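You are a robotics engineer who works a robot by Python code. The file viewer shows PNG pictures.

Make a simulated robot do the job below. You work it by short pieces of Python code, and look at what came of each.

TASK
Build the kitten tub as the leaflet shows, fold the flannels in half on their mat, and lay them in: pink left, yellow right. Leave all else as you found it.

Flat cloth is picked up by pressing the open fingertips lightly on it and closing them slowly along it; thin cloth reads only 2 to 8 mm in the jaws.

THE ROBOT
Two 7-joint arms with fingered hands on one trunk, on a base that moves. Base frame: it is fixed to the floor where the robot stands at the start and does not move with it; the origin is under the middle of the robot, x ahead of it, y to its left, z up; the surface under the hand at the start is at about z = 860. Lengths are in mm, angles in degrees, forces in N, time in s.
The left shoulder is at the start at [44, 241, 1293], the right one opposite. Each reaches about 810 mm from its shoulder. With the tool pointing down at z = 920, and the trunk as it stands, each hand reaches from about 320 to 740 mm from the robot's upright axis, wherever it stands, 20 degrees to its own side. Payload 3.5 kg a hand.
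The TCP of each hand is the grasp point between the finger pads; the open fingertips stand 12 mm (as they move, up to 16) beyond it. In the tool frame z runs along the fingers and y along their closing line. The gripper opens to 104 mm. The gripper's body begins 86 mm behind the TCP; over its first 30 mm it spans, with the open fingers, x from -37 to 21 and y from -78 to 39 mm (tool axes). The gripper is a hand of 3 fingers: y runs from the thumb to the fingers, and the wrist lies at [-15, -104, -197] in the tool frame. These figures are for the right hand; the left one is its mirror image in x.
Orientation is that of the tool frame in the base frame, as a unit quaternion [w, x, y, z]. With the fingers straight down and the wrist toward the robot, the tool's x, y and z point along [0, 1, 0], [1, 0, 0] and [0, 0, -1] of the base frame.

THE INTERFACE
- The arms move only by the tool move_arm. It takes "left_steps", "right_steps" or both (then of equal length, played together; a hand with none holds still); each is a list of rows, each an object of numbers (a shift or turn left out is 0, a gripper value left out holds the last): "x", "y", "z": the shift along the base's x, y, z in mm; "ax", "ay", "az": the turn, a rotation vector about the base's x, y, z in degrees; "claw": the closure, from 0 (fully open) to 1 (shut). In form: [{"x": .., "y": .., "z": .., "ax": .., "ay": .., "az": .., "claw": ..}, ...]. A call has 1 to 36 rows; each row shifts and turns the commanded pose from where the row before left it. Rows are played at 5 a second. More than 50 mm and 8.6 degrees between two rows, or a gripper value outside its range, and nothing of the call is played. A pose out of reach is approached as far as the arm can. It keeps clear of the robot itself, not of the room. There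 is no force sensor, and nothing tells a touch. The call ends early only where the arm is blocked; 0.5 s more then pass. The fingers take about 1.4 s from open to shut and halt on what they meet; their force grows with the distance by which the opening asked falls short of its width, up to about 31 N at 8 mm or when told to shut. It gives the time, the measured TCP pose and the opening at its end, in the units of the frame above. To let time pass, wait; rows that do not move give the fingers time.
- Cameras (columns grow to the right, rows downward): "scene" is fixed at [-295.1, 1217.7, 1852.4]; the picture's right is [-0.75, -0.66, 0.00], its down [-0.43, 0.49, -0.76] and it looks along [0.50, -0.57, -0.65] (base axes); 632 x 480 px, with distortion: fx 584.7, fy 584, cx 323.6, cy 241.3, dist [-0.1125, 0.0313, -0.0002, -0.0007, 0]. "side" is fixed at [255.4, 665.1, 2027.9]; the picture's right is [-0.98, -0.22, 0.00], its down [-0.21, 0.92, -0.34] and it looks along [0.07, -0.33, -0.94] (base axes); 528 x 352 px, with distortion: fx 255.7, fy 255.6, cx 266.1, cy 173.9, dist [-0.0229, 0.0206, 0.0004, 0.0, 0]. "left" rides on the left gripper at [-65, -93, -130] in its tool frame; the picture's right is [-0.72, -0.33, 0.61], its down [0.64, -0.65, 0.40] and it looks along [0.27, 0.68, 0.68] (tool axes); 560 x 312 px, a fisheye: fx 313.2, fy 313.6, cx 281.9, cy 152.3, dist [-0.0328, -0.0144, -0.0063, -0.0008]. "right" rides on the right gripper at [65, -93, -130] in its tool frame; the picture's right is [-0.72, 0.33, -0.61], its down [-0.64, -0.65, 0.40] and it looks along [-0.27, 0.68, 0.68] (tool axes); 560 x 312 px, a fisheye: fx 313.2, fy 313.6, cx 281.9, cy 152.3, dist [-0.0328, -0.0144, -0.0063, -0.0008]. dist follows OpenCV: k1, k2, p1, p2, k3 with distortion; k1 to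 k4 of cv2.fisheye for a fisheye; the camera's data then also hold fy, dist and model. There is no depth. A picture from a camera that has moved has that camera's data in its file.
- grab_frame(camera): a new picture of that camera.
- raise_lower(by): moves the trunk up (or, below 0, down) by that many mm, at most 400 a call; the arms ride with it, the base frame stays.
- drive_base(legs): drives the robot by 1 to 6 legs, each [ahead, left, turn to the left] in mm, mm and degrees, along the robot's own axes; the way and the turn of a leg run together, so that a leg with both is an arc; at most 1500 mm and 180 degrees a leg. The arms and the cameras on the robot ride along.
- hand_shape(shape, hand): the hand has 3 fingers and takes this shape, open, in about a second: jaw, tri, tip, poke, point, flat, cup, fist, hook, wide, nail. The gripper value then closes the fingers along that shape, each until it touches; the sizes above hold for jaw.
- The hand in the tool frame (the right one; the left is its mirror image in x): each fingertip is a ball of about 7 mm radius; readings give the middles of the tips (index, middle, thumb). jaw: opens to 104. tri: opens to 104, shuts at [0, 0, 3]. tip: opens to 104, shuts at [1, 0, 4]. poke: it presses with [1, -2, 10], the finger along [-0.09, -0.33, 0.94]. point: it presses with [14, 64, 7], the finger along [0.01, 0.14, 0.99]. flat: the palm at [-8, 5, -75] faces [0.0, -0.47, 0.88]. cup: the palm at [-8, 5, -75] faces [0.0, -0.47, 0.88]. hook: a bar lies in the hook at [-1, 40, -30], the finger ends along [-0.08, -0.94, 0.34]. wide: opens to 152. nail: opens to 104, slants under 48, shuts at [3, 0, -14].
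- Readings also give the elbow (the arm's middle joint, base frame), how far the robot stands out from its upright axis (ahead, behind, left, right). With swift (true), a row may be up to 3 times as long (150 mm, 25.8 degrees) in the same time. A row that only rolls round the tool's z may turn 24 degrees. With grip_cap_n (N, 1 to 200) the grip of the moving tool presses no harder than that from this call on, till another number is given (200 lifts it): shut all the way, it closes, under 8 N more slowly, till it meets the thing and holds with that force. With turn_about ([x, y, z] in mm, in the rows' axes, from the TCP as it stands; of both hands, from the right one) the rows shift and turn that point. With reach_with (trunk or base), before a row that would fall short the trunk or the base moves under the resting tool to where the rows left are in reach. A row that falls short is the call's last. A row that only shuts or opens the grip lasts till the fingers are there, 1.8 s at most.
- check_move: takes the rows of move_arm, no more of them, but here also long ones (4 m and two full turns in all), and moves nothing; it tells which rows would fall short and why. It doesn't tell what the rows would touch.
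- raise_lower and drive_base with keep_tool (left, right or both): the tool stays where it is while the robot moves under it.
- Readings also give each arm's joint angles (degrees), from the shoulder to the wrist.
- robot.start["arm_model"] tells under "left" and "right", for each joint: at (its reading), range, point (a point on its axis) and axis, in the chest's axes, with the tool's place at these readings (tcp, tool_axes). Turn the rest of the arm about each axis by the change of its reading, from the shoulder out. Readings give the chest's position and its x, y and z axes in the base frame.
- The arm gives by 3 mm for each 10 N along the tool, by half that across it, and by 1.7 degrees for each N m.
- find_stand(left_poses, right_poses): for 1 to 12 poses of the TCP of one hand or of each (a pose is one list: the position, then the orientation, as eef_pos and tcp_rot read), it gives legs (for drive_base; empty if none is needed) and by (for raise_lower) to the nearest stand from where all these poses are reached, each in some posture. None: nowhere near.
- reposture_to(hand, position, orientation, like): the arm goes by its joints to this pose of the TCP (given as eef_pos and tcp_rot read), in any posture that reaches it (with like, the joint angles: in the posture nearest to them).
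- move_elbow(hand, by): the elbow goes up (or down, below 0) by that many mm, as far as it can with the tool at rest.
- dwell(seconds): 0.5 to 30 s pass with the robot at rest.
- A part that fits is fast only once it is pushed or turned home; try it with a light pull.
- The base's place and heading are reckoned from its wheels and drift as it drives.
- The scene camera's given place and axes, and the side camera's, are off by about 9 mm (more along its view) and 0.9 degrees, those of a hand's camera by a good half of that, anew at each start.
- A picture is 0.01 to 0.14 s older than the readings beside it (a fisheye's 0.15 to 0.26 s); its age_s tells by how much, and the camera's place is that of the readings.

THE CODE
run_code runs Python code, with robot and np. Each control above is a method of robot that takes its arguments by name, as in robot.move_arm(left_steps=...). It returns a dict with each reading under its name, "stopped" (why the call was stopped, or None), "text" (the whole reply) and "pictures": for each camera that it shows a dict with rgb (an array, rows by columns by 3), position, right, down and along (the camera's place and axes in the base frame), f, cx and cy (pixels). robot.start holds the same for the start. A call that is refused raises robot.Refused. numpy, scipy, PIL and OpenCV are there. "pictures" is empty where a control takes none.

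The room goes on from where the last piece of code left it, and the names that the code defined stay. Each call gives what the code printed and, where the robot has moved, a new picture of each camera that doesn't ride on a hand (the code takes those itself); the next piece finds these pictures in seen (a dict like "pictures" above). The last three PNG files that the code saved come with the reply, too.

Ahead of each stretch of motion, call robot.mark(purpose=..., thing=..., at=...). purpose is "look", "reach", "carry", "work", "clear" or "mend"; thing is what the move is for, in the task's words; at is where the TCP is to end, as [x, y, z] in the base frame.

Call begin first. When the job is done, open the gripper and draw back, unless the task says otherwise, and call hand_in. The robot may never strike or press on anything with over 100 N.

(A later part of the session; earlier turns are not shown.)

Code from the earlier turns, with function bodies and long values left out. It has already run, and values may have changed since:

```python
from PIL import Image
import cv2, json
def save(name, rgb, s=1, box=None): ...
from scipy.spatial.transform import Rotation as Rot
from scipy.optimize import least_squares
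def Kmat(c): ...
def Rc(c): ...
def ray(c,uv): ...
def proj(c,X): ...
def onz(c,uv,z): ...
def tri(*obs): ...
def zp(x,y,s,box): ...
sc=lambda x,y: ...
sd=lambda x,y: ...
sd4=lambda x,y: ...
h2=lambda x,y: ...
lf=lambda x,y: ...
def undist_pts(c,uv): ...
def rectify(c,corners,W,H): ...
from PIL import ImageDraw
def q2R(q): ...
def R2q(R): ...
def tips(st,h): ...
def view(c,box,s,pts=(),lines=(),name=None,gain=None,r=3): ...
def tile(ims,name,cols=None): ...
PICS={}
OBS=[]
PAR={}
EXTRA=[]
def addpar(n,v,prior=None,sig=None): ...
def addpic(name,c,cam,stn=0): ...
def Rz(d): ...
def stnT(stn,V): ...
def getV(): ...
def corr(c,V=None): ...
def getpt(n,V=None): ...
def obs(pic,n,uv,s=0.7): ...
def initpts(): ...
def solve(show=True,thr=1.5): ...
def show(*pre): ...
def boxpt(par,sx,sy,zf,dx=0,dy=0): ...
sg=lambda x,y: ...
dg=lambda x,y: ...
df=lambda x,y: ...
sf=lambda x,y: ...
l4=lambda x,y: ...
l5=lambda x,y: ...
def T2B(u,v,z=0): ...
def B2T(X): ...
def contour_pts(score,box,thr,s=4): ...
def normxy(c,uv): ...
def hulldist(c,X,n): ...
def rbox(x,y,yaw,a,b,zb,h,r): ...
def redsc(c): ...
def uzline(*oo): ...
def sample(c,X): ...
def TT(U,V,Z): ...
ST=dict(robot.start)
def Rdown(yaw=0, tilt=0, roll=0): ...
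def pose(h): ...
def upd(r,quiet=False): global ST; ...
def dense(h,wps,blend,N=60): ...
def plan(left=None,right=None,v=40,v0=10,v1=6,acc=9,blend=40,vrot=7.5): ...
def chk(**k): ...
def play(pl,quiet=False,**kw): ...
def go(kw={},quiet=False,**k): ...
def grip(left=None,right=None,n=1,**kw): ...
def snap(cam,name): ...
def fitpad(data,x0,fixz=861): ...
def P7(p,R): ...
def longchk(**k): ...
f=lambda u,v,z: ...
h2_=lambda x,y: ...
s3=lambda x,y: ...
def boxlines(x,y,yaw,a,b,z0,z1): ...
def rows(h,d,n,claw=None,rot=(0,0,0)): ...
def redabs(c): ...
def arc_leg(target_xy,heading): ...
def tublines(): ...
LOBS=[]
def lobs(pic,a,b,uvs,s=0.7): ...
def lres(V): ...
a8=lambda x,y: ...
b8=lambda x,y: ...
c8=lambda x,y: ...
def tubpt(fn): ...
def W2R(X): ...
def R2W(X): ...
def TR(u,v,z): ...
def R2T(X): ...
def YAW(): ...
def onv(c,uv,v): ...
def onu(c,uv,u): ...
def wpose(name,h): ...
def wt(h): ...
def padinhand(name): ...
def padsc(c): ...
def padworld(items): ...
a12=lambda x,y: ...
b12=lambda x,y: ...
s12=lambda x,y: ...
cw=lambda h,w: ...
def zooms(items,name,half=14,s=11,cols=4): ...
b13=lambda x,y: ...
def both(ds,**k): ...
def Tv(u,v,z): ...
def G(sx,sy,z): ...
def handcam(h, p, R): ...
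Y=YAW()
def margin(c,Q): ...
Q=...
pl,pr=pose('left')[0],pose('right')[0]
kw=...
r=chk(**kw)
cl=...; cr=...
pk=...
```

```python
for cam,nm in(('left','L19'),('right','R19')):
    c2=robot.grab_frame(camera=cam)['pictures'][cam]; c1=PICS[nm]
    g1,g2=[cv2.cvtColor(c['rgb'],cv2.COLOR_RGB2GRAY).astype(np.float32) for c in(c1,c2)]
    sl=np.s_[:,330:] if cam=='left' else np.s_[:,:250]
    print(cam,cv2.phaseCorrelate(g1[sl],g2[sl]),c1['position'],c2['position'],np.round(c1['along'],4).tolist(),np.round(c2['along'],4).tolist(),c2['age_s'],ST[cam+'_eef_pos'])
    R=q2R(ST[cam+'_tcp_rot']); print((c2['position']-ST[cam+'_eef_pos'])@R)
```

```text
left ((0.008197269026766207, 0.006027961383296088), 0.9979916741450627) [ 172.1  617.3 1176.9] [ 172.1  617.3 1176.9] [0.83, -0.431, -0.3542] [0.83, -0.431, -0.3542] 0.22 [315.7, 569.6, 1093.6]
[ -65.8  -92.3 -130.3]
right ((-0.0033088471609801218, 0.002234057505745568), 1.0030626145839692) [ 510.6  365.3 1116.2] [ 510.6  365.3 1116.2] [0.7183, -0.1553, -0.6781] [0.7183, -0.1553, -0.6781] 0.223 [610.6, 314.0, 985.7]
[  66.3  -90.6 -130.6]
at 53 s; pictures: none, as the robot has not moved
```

```python
for nm,c in PICS.items():
    if c['cam'] in('left','right') and 'st' in c:
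        h=c['cam']; st=c['st']; R=q2R(st[h+'_tcp_rot']); s_=1 if h=='right' else -1
        Rn=np.array([[-0.72,0.33*s_,-0.61*s_],[-0.64*s_,-0.65,0.40],[-0.27*s_,0.68,0.68]]); U,_,Vt=np.linalg.svd(Rn); Rn=U@Vt
        print(nm,(c['position']-st[h+'_eef_pos'])@R,np.round(np.degrees(Rot.from_matrix((Rc(c)@R).T@Rn).as_rotvec()),2).tolist(),np.round(PAR['n_'+nm]['v'],2).tolist())
```

```text
R1 [  66.3  -93.7 -128.3] [-0.24, -0.07, 0.08] [0.0, 0.0, 0.0, -0.0, 0.0, 0.0]
R2 [  64.6  -92.5 -131.1] [-0.17, -0.01, -0.09] [0.0, 0.0, 0.0, -0.0, 0.0, 0.0]
R3 [  64.3  -92.  -127.5] [-0.24, -0.01, 0.29] [-0.07, -0.09, -0.05, 0.21, -0.41, 0.16]
R4 [  63.4  -92.9 -131. ] [-0.4, -0.04, 0.01] [-0.0, -0.0, -0.0, 0.0, 0.0, 0.0]
R5 [  64.8  -94.2 -129. ] [-0.37, 0.04, -0.09] [-0.0, 0.0, 0.0, -0.0, 0.0, -0.0]
R6 [  63.2  -92.2 -129.8] [-0.28, 0.06, 0.1] [-0.0, -0.0, 0.0, 0.0, -0.0, -0.0]
R7 [  63.1  -92.2 -129.2] [-0.25, -0.01, -0.02] [-0.0, -0.0, -0.0, 0.0, 0.0, -0.0]
R8 [  63.8  -91.8 -128.9] [-0.05, -0.1, 0.18] [0.03, 0.06, 0.06, -0.25, 0.37, -0.25]
L8 [ -66.2  -92.8 -129.7] [-0.37, 0.05, -0.09] [0.01, -0.02, -0.0, 0.1, 0.17, -0.04]
R9 [  63.3  -93.2 -129.7] [-0.31, 0.12, 0.15] [-0.02, -0.0, -0.01, -0.04, -0.21, 0.06]
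R10 [  66.   -92.8 -129.6] [-0.06, -0.05, 0.07] [0.0, -0.0, -0.0, 0.0, 0.0, 0.0]
R11 [  64.   -93.4 -130.6] [-0.22, 0.11, -0.01] [-0.0, 0.0, -0.0, -0.0, 0.0, 0.0]
R12 [  63.5  -92.4 -129.5] [-0.16, 0.19, 0.07] [0.04, -0.04, 0.03, 0.11, 0.26, 0.13]
R13 [  64.4  -92.2 -130. ] [-0.16, 0.08, 0.09] [-0.01, 0.02, -0.04, -0.11, -0.16, 0.16]
L13 [ -65.   -95.1 -127.7] [-0.26, -0.06, -0.01] [-0.02, 0.03, -0.0, -0.05, -0.13, 0.03]
R14 [  64.9  -94.6 -130.1] [-0.23, 0.06, 0.25] [0.0, 0.0, 0.0, 0.0, 0.0, 0.0]
L14 [ -65.4  -92.5 -130.2] [-0.14, -0.01, -0.16] [0.0, 0.0, 0.0, 0.0, 0.0, 0.0]
R15 [  63.7  -93.5 -129.9] [-0.32, -0.04, 0.2] [0.0, 0.0, 0.0, 0.0, 0.0, 0.0]
L15 [ -65.6  -92.8 -129.5] [-0.13, -0.08, -0.1] [0.0, 0.0, 0.0, 0.0, 0.0, 0.0]
R16 [  66.1  -93.3 -130. ] [-0.28, -0.03, 0.29] [0.0, 0.0, 0.0, 0.0, 0.0, 0.0]
L16 [ -65.9  -93.5 -129.6] [-0.27, 0.15, -0.07] [0.0, 0.0, 0.0, 0.0, 0.0, 0.0]
R17 [  64.8  -94.2 -129.3] [-0.2, 0.12, 0.15] [0.0, 0.0, 0.0, 0.0, 0.0, 0.0]
L17 [ -65.3  -92.5 -129.7] [-0.14, 0.0, -0.04] [0.0, 0.0, 0.0, 0.0, 0.0, 0.0]
R18 [  64.8  -93.8 -130.2] [-0.19, -0.06, 0.04] [0.0, 0.0, 0.0, 0.0, 0.0, 0.0]
L18 [ -65.4  -91.3 -130.3] [-0.18, 0.1, -0.1] [0.0, 0.0, 0.0, 0.0, 0.0, 0.0]
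R19 [  66.3  -90.6 -130.6] [-0.22, 0.14, -0.13] [0.0, 0.0, 0.0, 0.0, 0.0, 0.0]
L19 [ -65.8  -92.3 -130.3] [-0.2, 0.08, -0.05] [0.0, 0.0, 0.0, 0.0, 0.0, 0.0]
at 53 s; pictures: none, as the robot has not moved
```

```python
for n in PAR:
    if n.startswith('n_'): PAR[n]['s']=np.array([0.1]*3+[0.8]*3)
def addpic(name,c,cam,stn=0):
    c=dict(c); c['cam']=cam; c['stn']=stn; c['name']=name; PICS[name]=c
    return c
def obs(pic,n,uv,s=0.7):
    if PICS[pic]['cam'] in('left','right') and 'n_'+pic not in PAR: addpar('n_'+pic,np.zeros(6),sig=[0.1]*3+[0.8]*3)
    OBS.append((pic,n,np.array(uv,float),s))
used={o[0] for o in OBS}|{o[0] for o in LOBS}
for n in list(PAR):
    if n.startswith('n_') and n[2:] not in used: del PAR[n]
OBS[:]=[o for o in OBS if o[1] not in('thTop','botTip')]
pk(0,118,122,0.8); pk(1,334,103,0.8); pk(2,613,104); pk(3,820,92); pk(4,1066,78,1); pk(5,1313,59); pk(6,141,356); pk(7,387,358)
pk(8,579,357); pk(9,814,341); pk(10,1057,360); pk(11,1284,356); pk(12,86,578); pk(14,583,596); pk(15,820,589,1); pk(16,1052,584,1); pk(17,1326,588,1); pk(18,110,825,1); pk(19,343,832,1); pk(20,581,824)
pk(21,787,808,1); pk(22,1052,824,0.8); pk(23,1328,812,1)
obs('S12','thTop',s12(411,113),0.8); obs('S12','botTip',s12(169,363),0.8); obs('R12','botTip',b12(563,156),0.8); obs('R8','botTip',a8(1224,12),1)
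obs('R18','thTop',zp(1062,659,2.3,(0,0)),1.5); obs('R17','thTop',zp(966,682,2.3,(0,0)),1.5); obs('R16','thTop',zp(920,690,2.3,(0,0)),1.5)
obs('L18','botTip',zp(257,634,2.3,(0,0)),1); obs('L17','botTip',zp(349,657,2.3,(0,0)),1); obs('L16','botTip',zp(396,664,2.3,(0,0)),1)
obs('R16','tubTNR',zp(218,350,2.3,(0,0)),1); obs('R16','tubBNR',zp(191,440,2.3,(0,0)),1); obs('R16','matNL',zp(89,483,2.3,(0,0)),1); obs('R16','pinkNL',zp(74,584,2.3,(0,0)),1); obs('R16','tubTFR',zp(697,705,2.3,(0,0)),1.2)
obs('R17','tubTNR',zp(227,309,2.3,(0,0)),1); obs('R17','tubBNR',zp(194,422,2.3,(0,0)),1); obs('R17','matNL',zp(84,463,2.3,(0,0)),1); obs('R17','pinkNL',zp(64,574,2.3,(0,0)),1); obs('R17','tubTFR',zp(738,702,2.3,(0,0)),1.2)
obs('R18','tubTNR',zp(257,205,2.3,(0,0)),1); obs('R18','tubBNR',zp(204,374,2.3,(0,0)),1); obs('R18','matNL',zp(71,420,2.3,(0,0)),1); obs('R18','pinkNL',zp(41,552,2.3,(0,0)),1); obs('R18','tubTFR',zp(858,689,2.3,(0,0)),1.2)
obs('L16','tubTNL',zp(1072,359,2.3,(0,0)),1); obs('L16','tubBNL',zp(1098,455,2.3,(0,0)),1)
obs('L17','tubTNL',zp(1058,325,2.3,(0,0)),1); obs('L17','tubBNL',zp(1089,443,2.3,(0,0)),1); obs('L17','tubTFL',zp(537,714,2.3,(0,0)),1.2)
obs('L18','tubTNL',zp(1020,222,2.3,(0,0)),1); obs('L18','tubBNL',zp(1078,396,2.3,(0,0)),1); obs('L18','tubTFL',zp(426,704,2.3,(0,0)),1.2)
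EXTRA.append(lambda V:[(V['p_'+n][2]-V['ztray'][0])/0.7 for n in['grnBL','grnBR','crdBL']])
import time; t0=time.time(); solve(); print(time.time()-t0); show('cam','z','tub','stn','n_L19','n_R19')
for n in ['grnTL','grnTR','grnBL','grnBR','crdTL','crdTR','crdBL','botTip','thTop','trayFL','trayNL']: print(n,B2T(getpt(n)))
```

```text
cost 101.3 nobs 218
  res L19 tubTNL [-2.2 -0.8]
26.75513243675232
cam_scene [  0.33   0.62   0.69  -4.17  -4.69 -10.4 ] +- [0.1 0.1 0.1 3.3 3.1 2.7]
cam_side [ 0.78  0.08 -0.1   1.77 -1.06 -1.96] +- [0.2 0.3 0.2 5.5 5.1 2.1]
cam_left [-0.08 -0.27 -0.25  3.17  2.83  1.41] +- [0.1 0.1 0.1 0.8 0.7 0.7]
cam_right [ 0.62 -0.57  0.53 -4.66  3.35  2.06] +- [0.1 0.1 0.1 0.7 0.6 0.6]
z0 [860.02] +- [1.]
tub [344.01 268.33   8.21 107.84 163.03 963.77] +- [0.8 0.8 0.1 0.3 0.4 0.6]
zmat [859.8] +- [1.4]
ztray [862.69] +- [1.1]
stn1 [-1.17 -3.25 -0.51] +- [0.8 1.2 0.1]
n_R19 [ 0.01 -0.01  0.    0.71  0.4  -0.68] +- [0.1 0.1 0.1 0.7 0.6 0.8]
n_L19 [ 0.1  -0.26 -0.05  0.93  0.32  0.85] +- [0.1 0.1 0.1 0.9 0.6 0.8]
grnTL [271.1 102.3 948.9]
grnTR [ 269.  -101.2  949.3]
grnBL [271.  102.6 863. ]
grnBR [ 269.  -102.7  862.7]
crdTL [220.4  44.2 960. ]
crdTR [219.  -42.6 960.4]
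crdBL [221.3  44.9 862.7]
botTip [217.2  88.5 975.6]
thTop [ 223.7 -110.8  991.3]
trayFL [295.7 138.9 862.7]
trayNL [196.9 138.  862.5]
at 53 s; pictures: none, as the robot has not moved
```

```python
Y=YAW()
go(right=[(TR(270.2,1.2,960),Rdown(Y-0.6),cw('right',28)),(TR(270.2,1.2,935),None,cw('right',24))],v=18,v0=10,v1=4,blend=8)
play(dict(right_steps=[dict(claw=cw('right',12)),dict(claw=1.0),dict(claw=1.0)]))
print(R2T(pose('right')[0]),ST['right_fingertips'])
cr=snap('right','R20'); cl=snap('left','L20')
if ST['right_width']>2:
    robot.mark(purpose='carry',thing='green divider',at=[float(v) for v in TR(0,0,966)])
    p=pose('right')[0]; go(right=[(p+[0,0,40],)],v=14,v0=5,v1=12,acc=4)
    cr=snap('right','R21'); cl=snap('left','L21')
    tile([view(corr('R20'),(0,0,560,312),1.7),view(cr,(0,0,560,312),1.7)],'a.png',1); tile([view(corr('L20'),(240,40,420,220),4),view(cl,(240,40,420,220),4)],'b.png')
```

```text
left [ 315.8  569.5 1093.4] yaw -44.3 z [0.282, -0.27, -0.921] w 39.7 q [25.8, 40.4, -22.6, 136.6, 56.9, -66.2, 2.7]
right [615.6 319.  936.1] yaw 8.4 z [-0.003, -0.0, -1.0] w 21.2 q [55.6, 16.1, -41.9, 59.5, 24.4, -62.8, 28.3]
t 54.3 base [-64.0, 406.4, 9.0] chest [-38.6, 413.0, 1292.9]
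left [ 315.9  569.5 1093.3] yaw -44.3 z [0.282, -0.27, -0.921] w 39.7 q [25.8, 40.4, -22.6, 136.6, 56.9, -66.2, 2.7]
right [615.8 318.8 936. ] yaw 8.4 z [-0.003, -0.0, -1.0] w 0.0 q [55.6, 16.1, -41.9, 59.5, 24.3, -62.8, 28.3]
t 56.1 base [-63.9, 406.4, 9.0] chest [-38.5, 413.0, 1292.9]
[272.9   2.2 936. ] [[6.5, 5.8, 3.8], [-9.6, 6.4, 3.1], [0.6, -7.7, 2.6]]
at 56 s; pictures: scene, side
```

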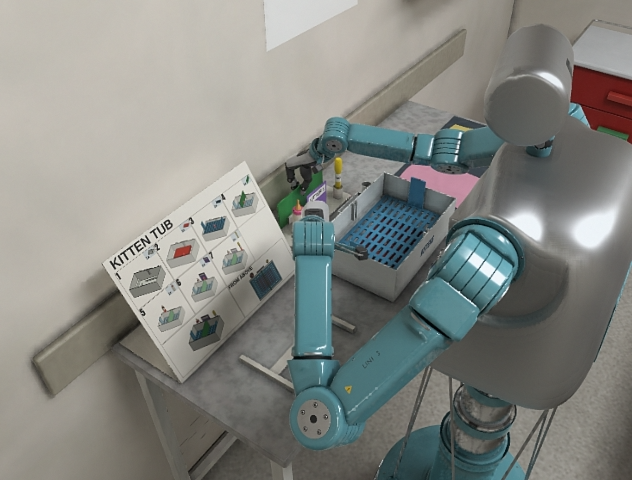

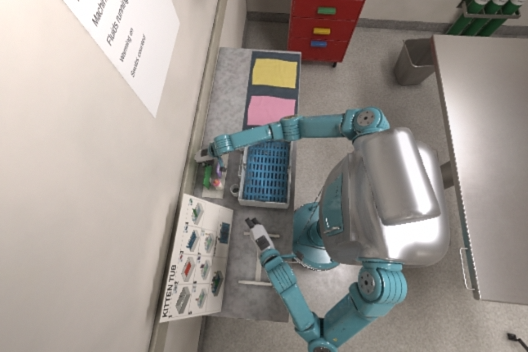

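```python
ln=[[getpt('grnBL'),getpt('grnTL'),getpt('grnTR'),getpt('grnBR')]]
view(corr('R20'),(0,0,560,312),2.3,wt('right'),ln,name='a.png'); view(corr('L20'),(240,40,420,220),6,wt('right'),name='b.png')
```

```text
at 56 s; pictures: a.png, b.png
```

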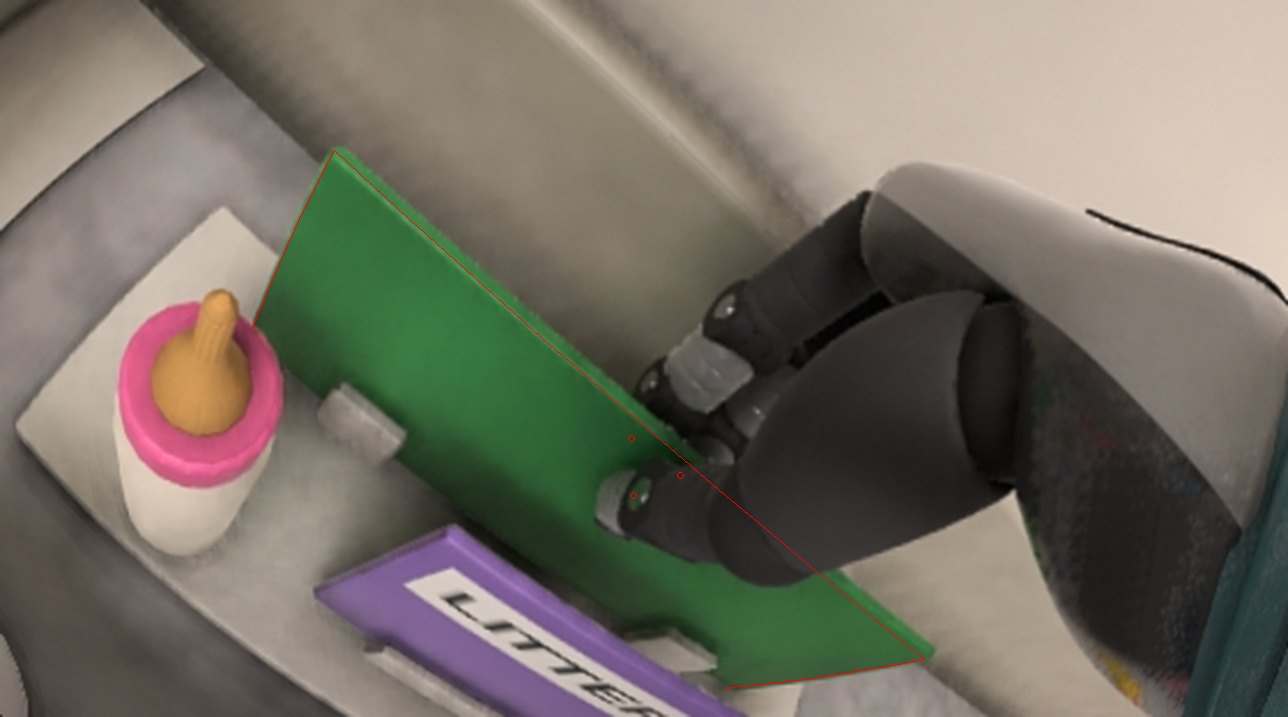

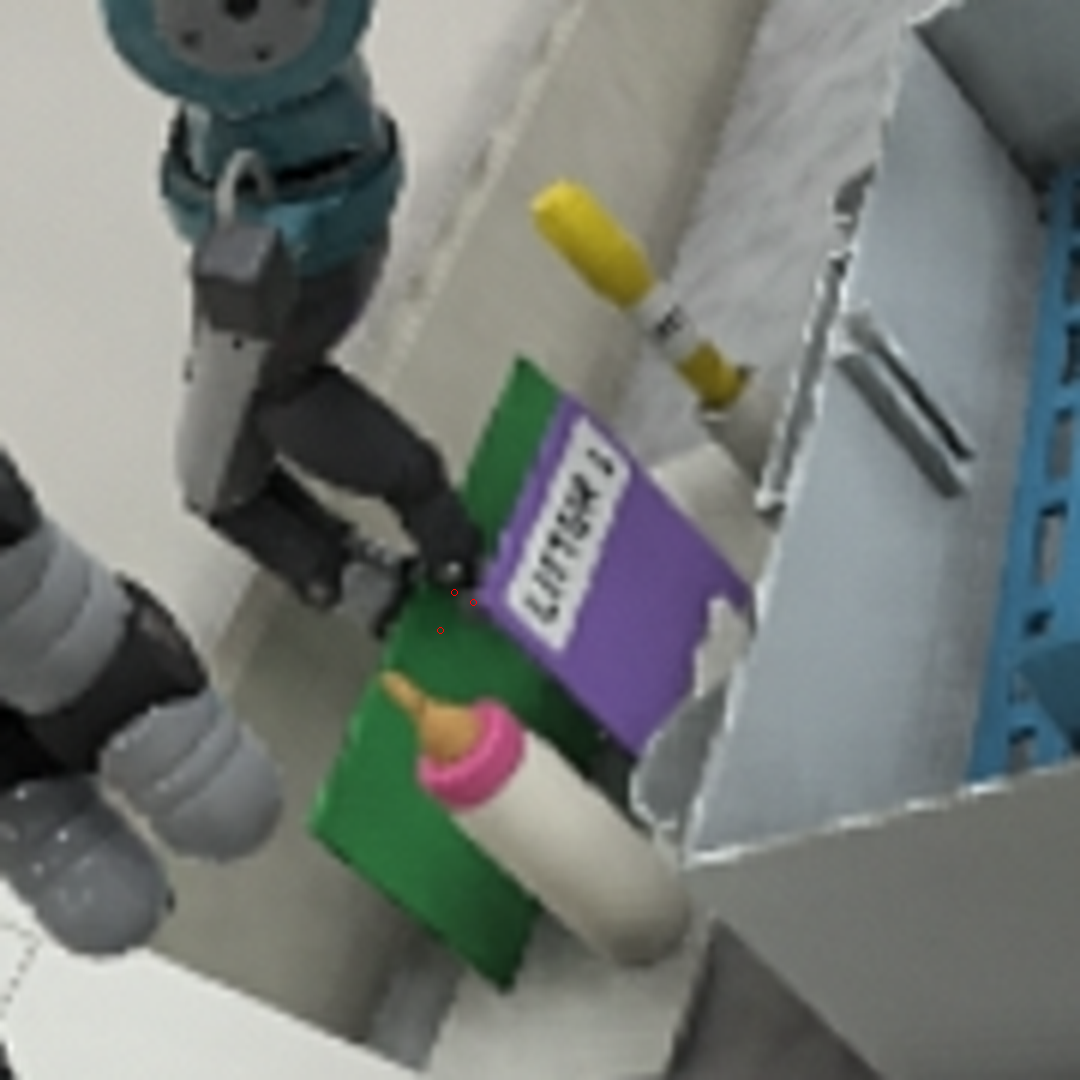

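```python
robot.mark(purpose='carry',thing='green divider',at=[float(v) for v in TR(0,0,966)])
p=pose('right')[0]; go(right=[(p+[0,0,45],)],v=14,v0=5,v1=12,acc=4); print(ST['right_fingertips'])
cr=snap('right','R21'); cl=snap('left','L21')
view(cr,(0,0,560,312),2.3,wt('right'),[np.array(ln[0])+[0,0,45]],name='a.png'); view(cl,(240,40,420,220),6,wt('right'),name='b.png')
```

```text
left [ 315.8  569.5 1093.3] yaw -44.3 z [0.282, -0.27, -0.921] w 39.7 q [25.5, 40.4, -22.7, 136.4, 56.8, -66.0, 2.5]
right [614.4 318.  979.6] yaw 8.4 z [-0.003, -0.0, -1.0] w 0.0 q [58.3, 18.2, -41.9, 65.0, 26.6, -69.2, 29.1]
t 57.4 base [-64.0, 406.4, 9.0] chest [-39.0, 411.1, 1293.5]
[[7.3, 5.8, 4.4], [-9.3, 8.0, 3.4], [0.6, -7.7, 2.6]]
at 57 s; pictures: scene, side, a.png, b.png
```

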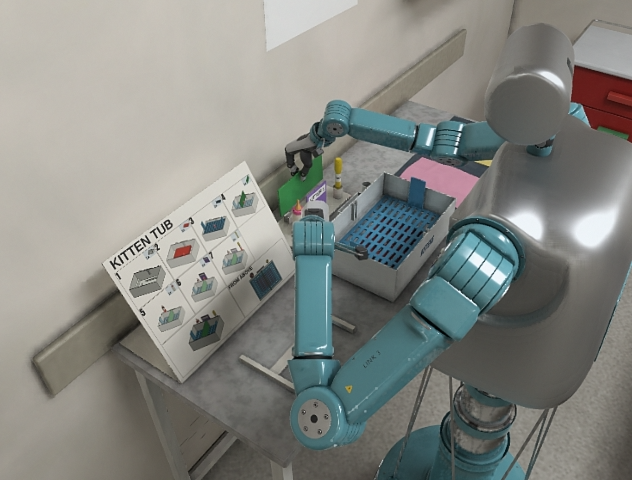

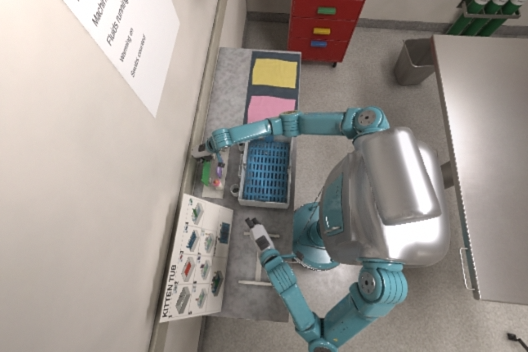

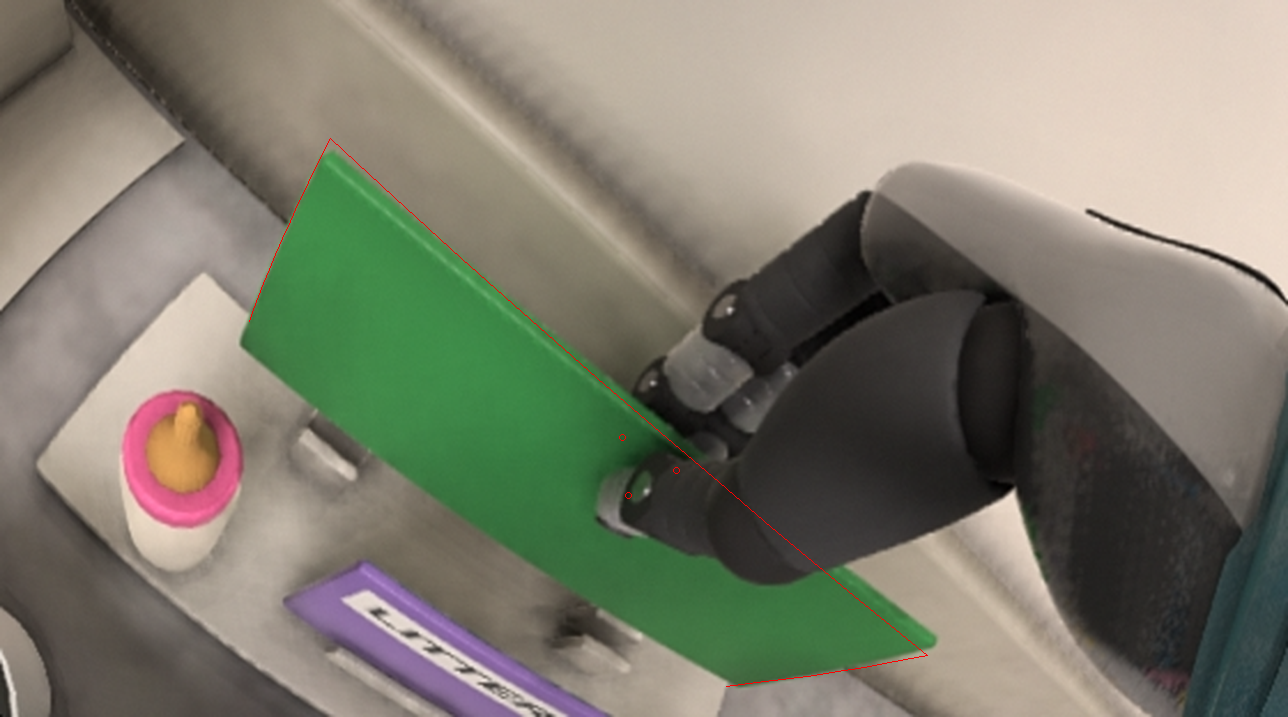

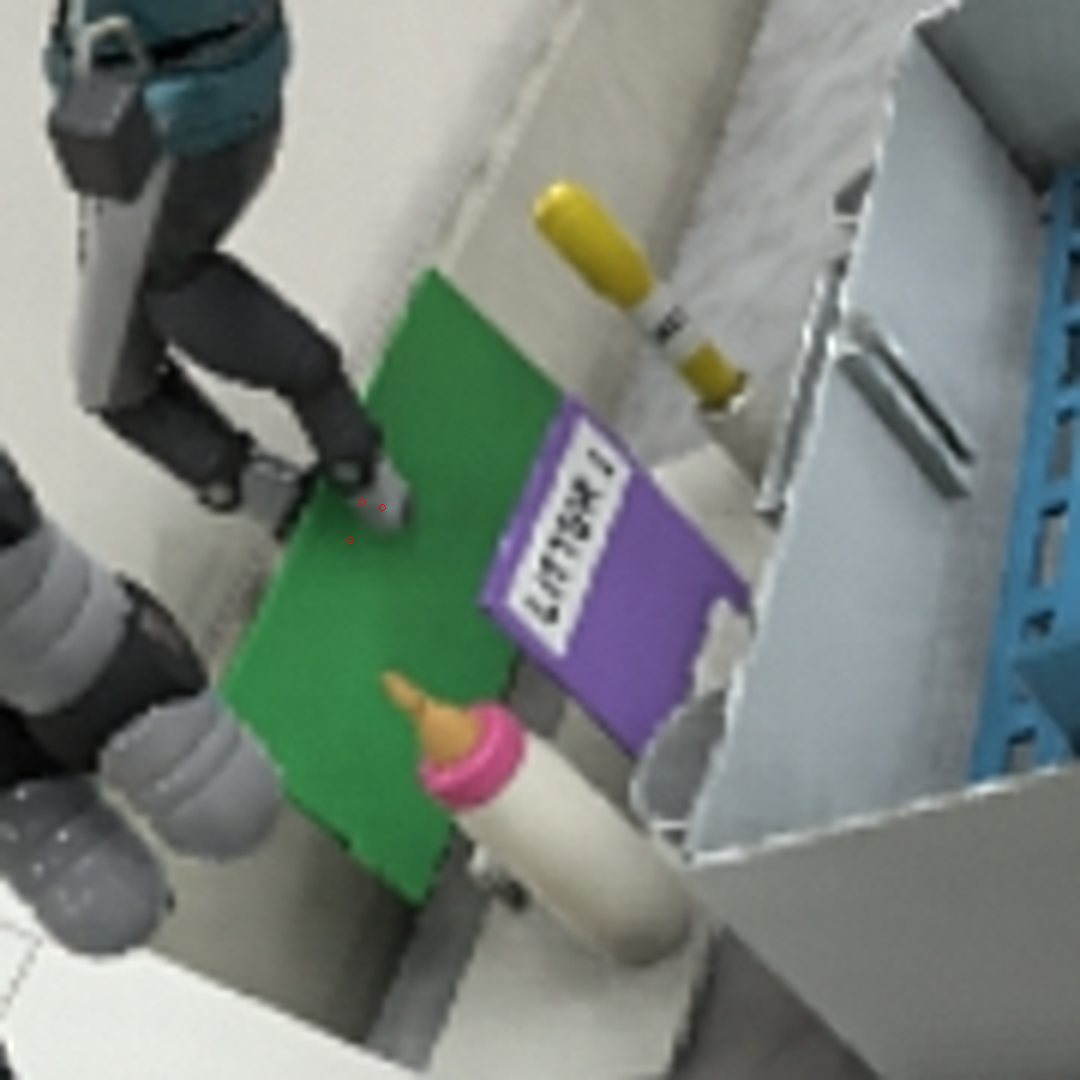

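```python
def greensc(c):
    f=c['rgb'].astype(float); return f[...,1]-(f[...,0]+f[...,2])/2
def purpsc(c):
    f=c['rgb'].astype(float); return f[...,2]-f[...,1]
def allcont(score,thr,s=4,minlen=40):
    a=cv2.resize(score.astype(np.float32),None,fx=s,fy=s,interpolation=cv2.INTER_CUBIC)
    cs,_=cv2.findContours((a>thr).astype(np.uint8),cv2.RETR_EXTERNAL,cv2.CHAIN_APPROX_NONE)
    p=np.concatenate([c[:,0,:] for c in cs if len(c)>minlen]).astype(float); p=(p+.5)/s-.5
    H,W=score.shape; return p[(p[:,0]>2)&(p[:,1]>2)&(p[:,0]<W-3)&(p[:,1]<H-3)]
def sbox(a,b,h,r=0.8): return rbox(0,0,0,a,b,-h,h,r)   # origin at the top middle
def poseX(x,B):
    t=PAR['tub']['v']; return (B@Rot.from_rotvec(np.radians(x[3:6])).as_matrix().T+x[:3])@Rz(t[2]).T+[t[0],t[1],0]
def fitbody(pics,B,x0,score,thr,gates=(8,4,2,1.5),prior=None,step=4):
    dat=[]
    for nm in pics:
        c=corr(nm); th=thr[nm[0]] if isinstance(thr,dict) else thr; p=allcont(score(c),th)[::step]; dat.append((c,p,normxy(c,p)))
    x=np.array(x0,float)
    for g_ in gates:
        X=poseX(x,B); sel=[np.abs(hulldist(c,X,n))<g_ for c,p,n in dat]
        def f(x):
            X=poseX(x,B); return np.concatenate([hulldist(c,X,n[m]) for (c,p,n),m in zip(dat,sel)]+([prior(x)] if prior else []))
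        s=least_squares(f,x,loss='soft_l1',f_scale=0.4); x=s.x
    X=poseX(x,B); return x,[(int(m.sum()),round(float(np.std(hulldist(c,X,n[m]))),2),round(float(np.mean(hulldist(c,X,n[m]))),2)) for (c,p,n),m in zip(dat,sel)]
def bodylines(x,a,b,h):
    return [poseX(x,np.array(l)) for l in boxlines(0,0,0,a,b,-h,0)]
GB=sbox(2,102.5,86.5); GT={'R':22,'L':24,'S':24,'D':14}
x,e=fitbody(['R19','L19'],GB,[271,0,949,0,0,-0.6],greensc,GT); print('standing',np.round(x,2).tolist(),e)
for pics in(['R21'],['L21'],['R21','L21']):
    xg,e=fitbody(pics,GB,[271,0,993,0,0,2],greensc,GT); print(pics,np.round(xg,2).tolist(),e)
tile([view(corr('R21'),(80,40,430,312),3,lines=bodylines(xg,2,102.5,86.5)),view(corr('L21'),(260,70,360,200),6,lines=bodylines(xg,2,102.5,86.5))],'a.png')
print(R2T(pose('right')[0]))
```

```text
standing [268.69, -0.34, 951.66, 0.5, -2.78, -0.16] [(303, 0.48, -0.14), (130, 0.57, 0.15)]
['R21'] [270.5, -1.91, 996.01, -0.14, 1.96, 2.14] [(594, 0.27, -0.03)]
['L21'] [245.72, 12.98, 1007.71, 1.74, -5.57, 5.87] [(144, 0.63, -0.01)]
['R21', 'L21'] [270.48, -1.9, 996.04, -0.14, 1.95, 2.15] [(594, 0.27, -0.03), (138, 0.63, 0.1)]
[271.4   1.6 979.6]
at 57 s; pictures: none, as the robot has not moved
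```

```python
def hand_for(xnow,xtgt,h='right'):
    # TCP pose (reported frame) that takes the held body from pose xnow to xtgt (tub frame)
    p,R=pose(h); Yw=Rz(YAW())
    Rn=Rot.from_rotvec(np.radians(xnow[3:6])).as_matrix(); Rt=xtgt[1] if isinstance(xtgt,tuple) else Rot.from_rotvec(np.radians(xtgt[3:6])).as_matrix()
    pt=np.array(xtgt[0] if isinstance(xtgt,tuple) else xtgt[:3],float)
    M=Yw@Rt@Rn.T@Yw.T
    return TR(*pt)+M@(p-TR(*xnow[:3])), M@R
xg_=np.array([271,-1,994.5,-0.14,2.4,2.15])
pT,RT=hand_for(xg_,([0,0,1060],Rz(90)))
p=pose('right')[0]
kw=dict(right=[([p[0],p[1],1082],None),(TR(150,0,1085),Rdown(Y+35)),(pT+[0,0,25],RT),(pT,RT)])
r=chk(**kw,v=32)
if 'short' not in r['text']:
    go(**kw,v=32,v0=12,v1=5,acc=6,blend=[18,40,15])
    cr=snap('right','R22'); cl=snap('left','L22')
    xg,e=fitbody(['R22','L22'],GB,[0,0,1060,0,0,90],greensc,GT); print(np.round(xg,2).tolist(),e)
    view(cr,(0,0,560,312),2.3,lines=bodylines(xg,2,102.5,86.5),name='a.png'); view(cl,(280,0,560,200),4.5,lines=bodylines(xg,2,102.5,86.5),name='b.png')
```

```text
rows [18]
every row is in reach
right fingertips at the last pose, as now bent (base frame): [[337.0, 282.0, 1042.0], [352.0, 285.0, 1043.0], [345.0, 270.0, 1043.0]]
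left [ 315.9  569.6 1093.3] yaw -44.3 z [0.282, -0.27, -0.921] w 39.7 q [25.5, 40.4, -22.7, 136.4, 56.8, -66.0, 2.5]
right [ 345.2  278.6 1045.8] yaw 96.0 z [-0.004, 0.04, -0.999] w 0.0 q [37.2, 48.3, -27.0, 115.8, 90.1, -86.1, -40.4]
t 61.9 base [-64.0, 406.4, 9.0] chest [-38.8, 411.2, 1293.7]
[1.5, -1.18, 1062.86, 1.12, 0.34, 89.55] [(583, 0.47, -0.15), (189, 0.75, -0.27)]
at 62 s; pictures: scene, side, a.png, b.png
```

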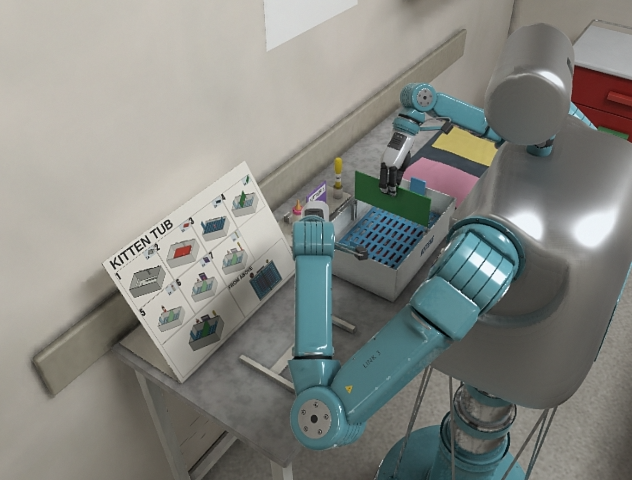

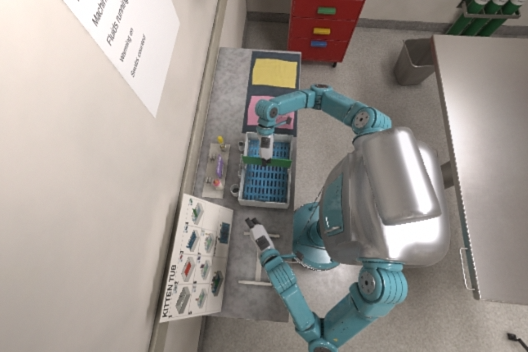

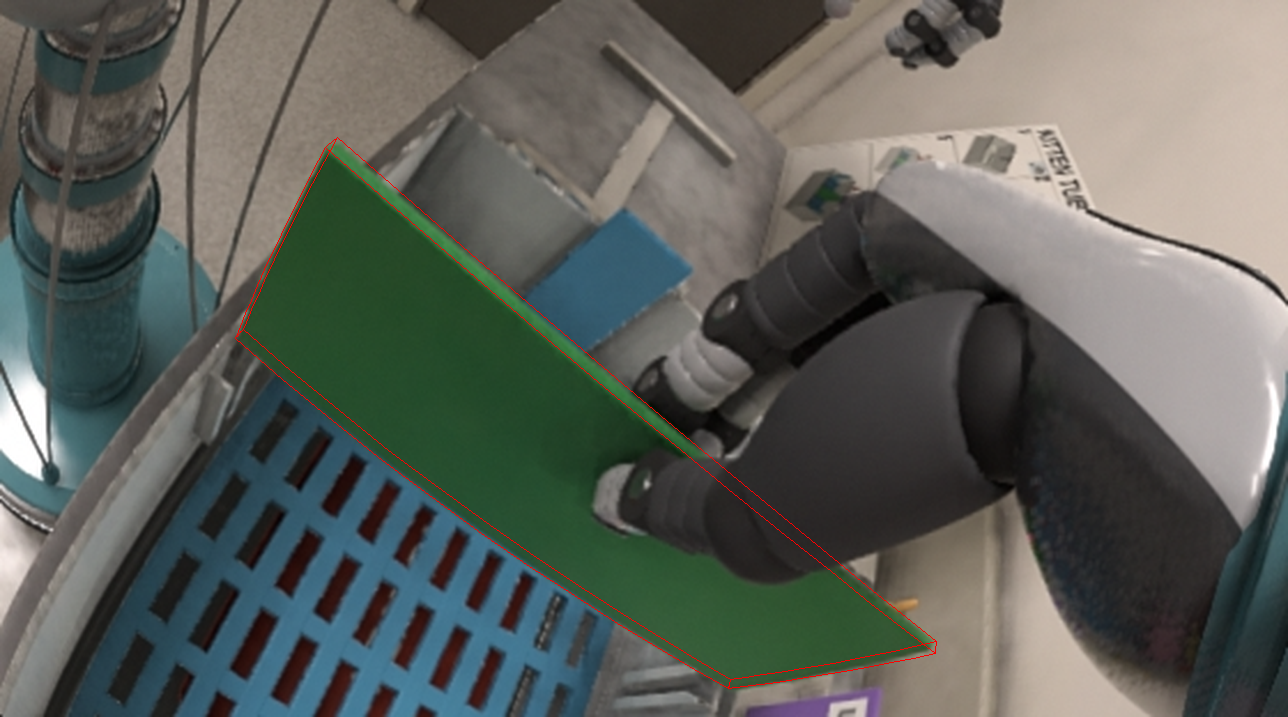

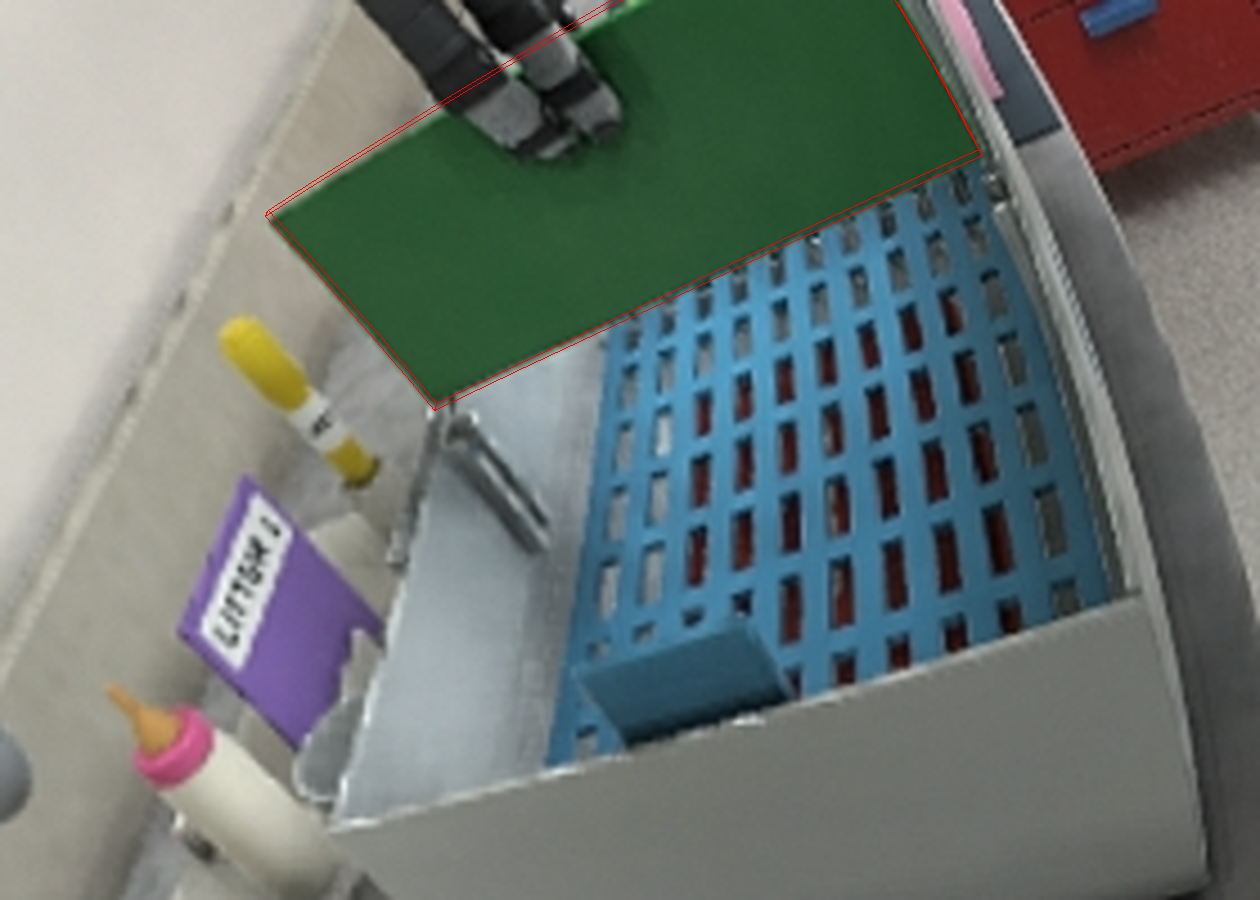

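```python
def guide_lines(ztop=960,vi=3,vo=9,ui=97.5,uo=104.3,dv=0):
    L_=[]
    for su in(-1,1):
        for sv in(-1,1):
            L_.append([T2B(su*a,sv*b+dv,ztop) for a,b in[(ui,vi),(uo,vi),(uo,vo),(ui,vo),(ui,vi)]])
            L_.append([T2B(su*ui,sv*vi+dv,ztop),T2B(su*ui,sv*vi+dv,912)]); L_.append([T2B(su*ui,sv*vo+dv,ztop),T2B(su*ui,sv*vo+dv,912)])
    return L_
cr=corr('R22'); cl=corr('L22')
tile([view(cr,(75,135,130,200),10),view(cr,(75,135,130,200),10,lines=guide_lines()),view(cr,(262,277,332,312),8),view(cr,(262,277,332,312),8,lines=guide_lines())],'a.png',2)
tile([view(cl,(365,75,415,130),11),view(cl,(365,75,415,130),11,lines=guide_lines()),view(cl,(480,20,530,75),11),view(cl,(480,20,530,75),11,lines=guide_lines())],'b.png',2)
c12=corr('R12'); c11=corr('R11')
tile([view(c12,(262,165,327,215),9),view(c12,(262,165,327,215),9,lines=guide_lines()),view(c11,(345,25,435,90),6.5),view(c11,(345,25,435,90),6.5,lines=guide_lines())],'c.png',2)
```

```text
at 62 s; pictures: a.png, b.png, c.png
```

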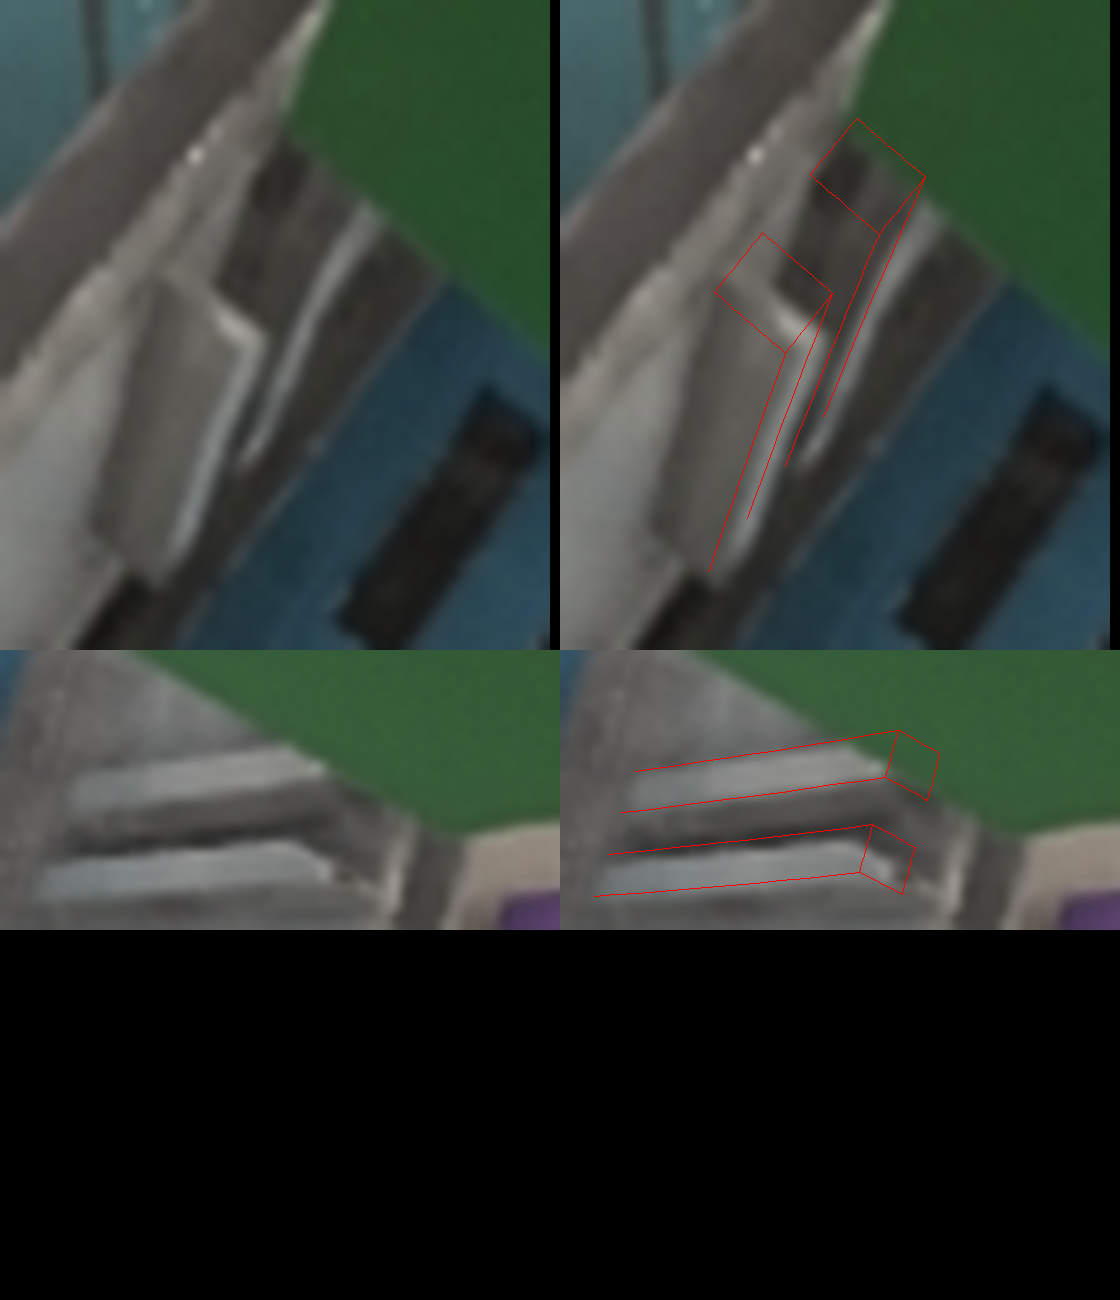

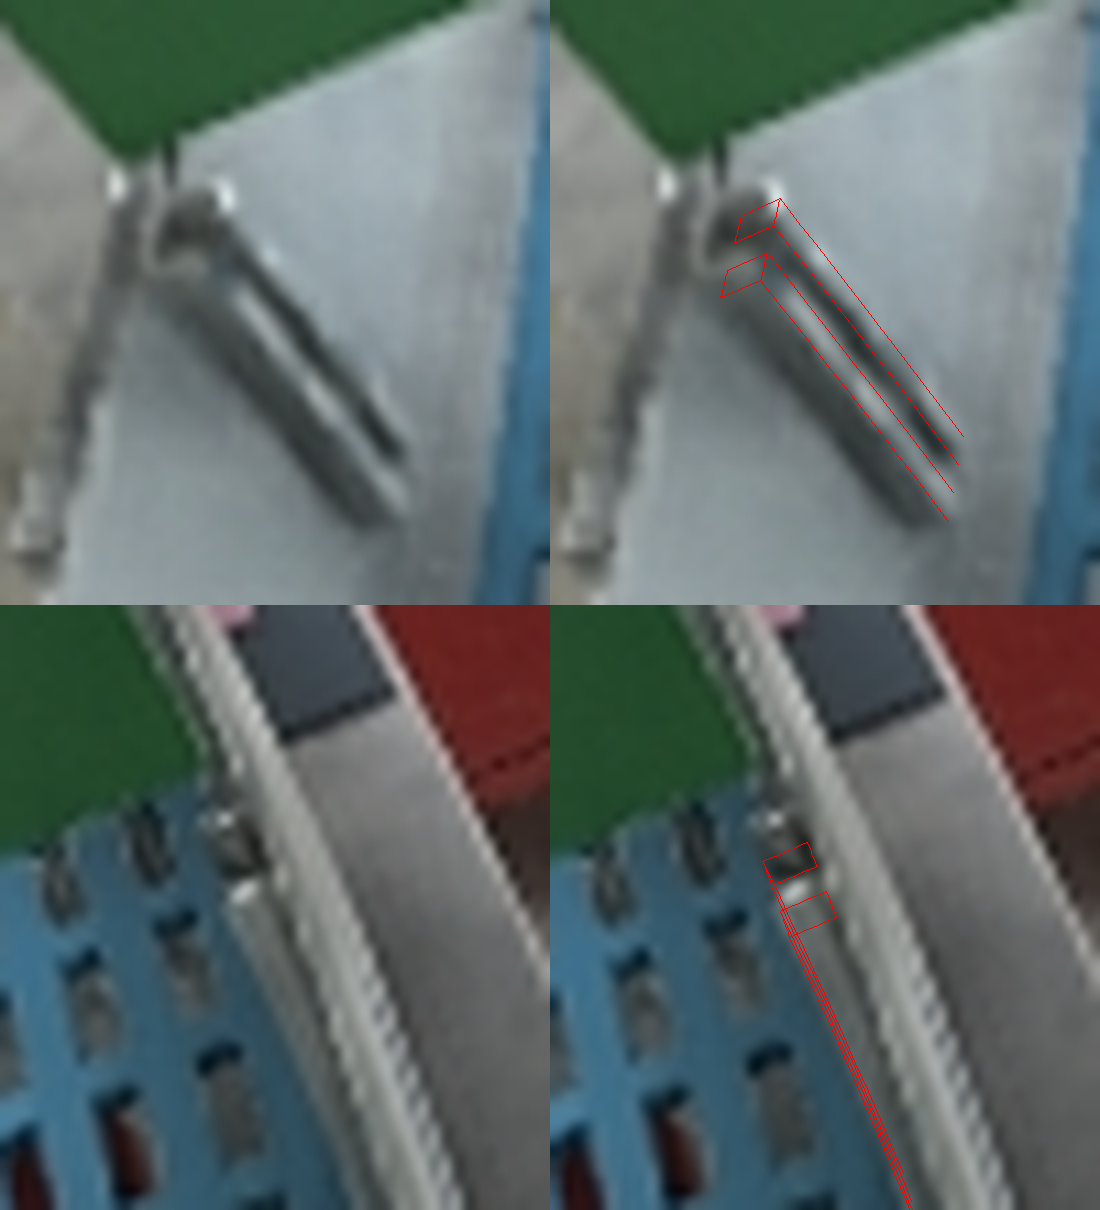

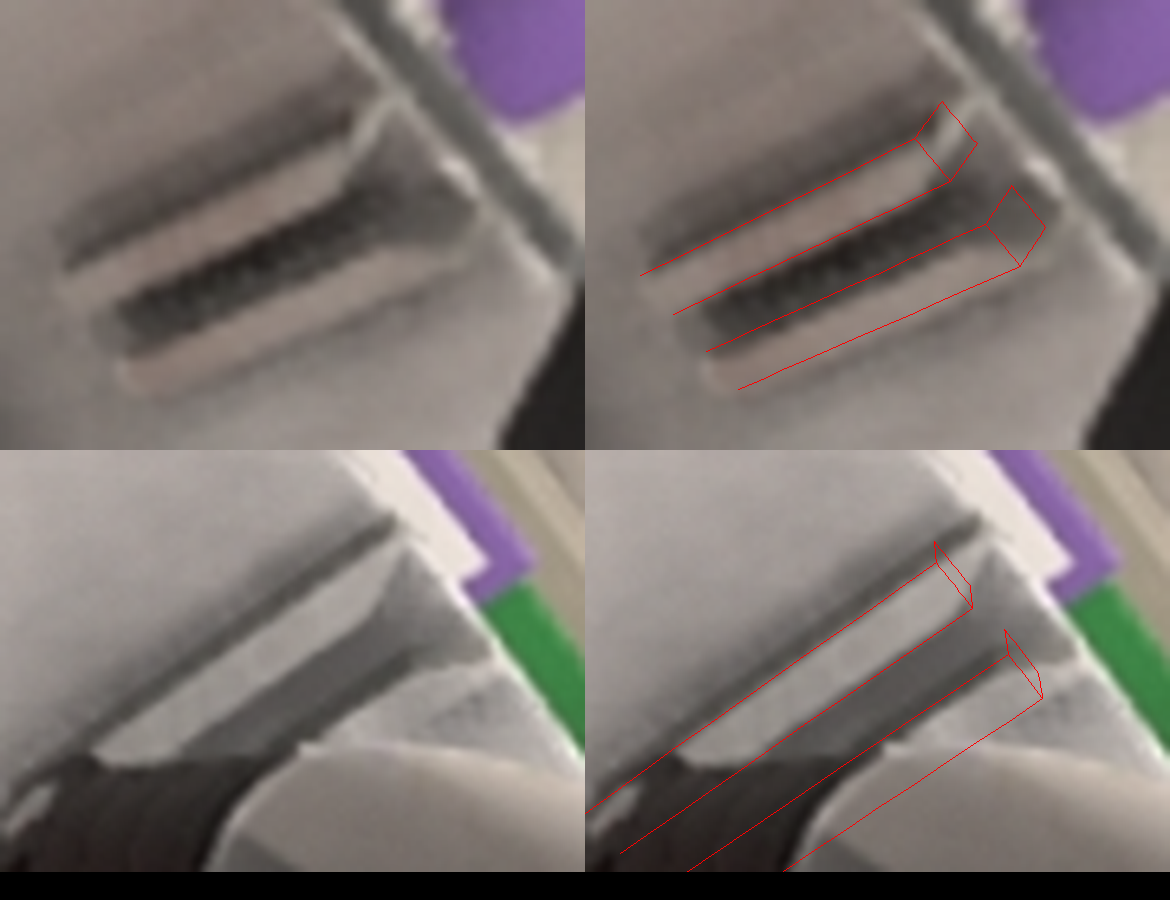

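```python
for nm in('R22','L22'):
    x,e=fitbody([nm],GB,xg,greensc,GT,gates=(3,2,1.5),prior=(None if nm[0]=='R' else lambda x:np.r_[(x[1]-xg[1])*3,(x[3:]-xg[3:])*3]))
    print(nm,np.round(x,2).tolist(),e,[B2T(q).round(1).tolist() for q in poseX(x,np.array([[0,102.5,-86.5],[0,-102.5,-86.5]]))],B2T(corr(nm)['position']))
ims=[]
for nm,vpl in(('R22',-2.5),('L22',1.5)):
    c=corr(nm)
    for su in(-1,1):
        uu=su*100+np.arange(-15,15,1/10)
        zz=np.arange(1010,965,-1/6); a=sample(c,TT(uu[None],vpl,zz[:,None]))
        vv=np.arange(40,-40,-1/4); b=sample(c,TT(uu[None],vv[:,None],963.8))
        im=Image.fromarray(np.clip(np.r_[a,b],0,255).astype(np.uint8)); d=ImageDraw.Draw(im)
        for u_ in range(90,112,2):
            x=(su*u_-uu[0])*10; d.line([(x,262),(x,278)],fill='red'); 
            if u_%4==0: d.text((x-8,280),str(u_),fill='red')
        for z in range(970,1010,10): d.line([(0,(1010-z)*6),(10,(1010-z)*6)],fill='red'); d.text((12,(1010-z)*6-5),str(z),fill='red')
        ims.append(im)
tile(ims,'a.png',4)
```

```text
R22 [0.51, 0.62, 1061.12, 0.05, 0.32, 89.04] [(603, 0.37, -0.06)] [[-102.3, 2.1, 975.0], [102.6, -1.4, 974.2]] [ -71.5  -95.7 1165.7]
L22 [-0.25, -0.12, 1060.37, -3.53, 2.98, 90.95] [(246, 0.37, -0.06)] [[-102.2, -8.1, 973.5], [102.8, -4.5, 974.7]] [-120.4  364.5 1172.3]
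at 62 s; pictures: a.png
```

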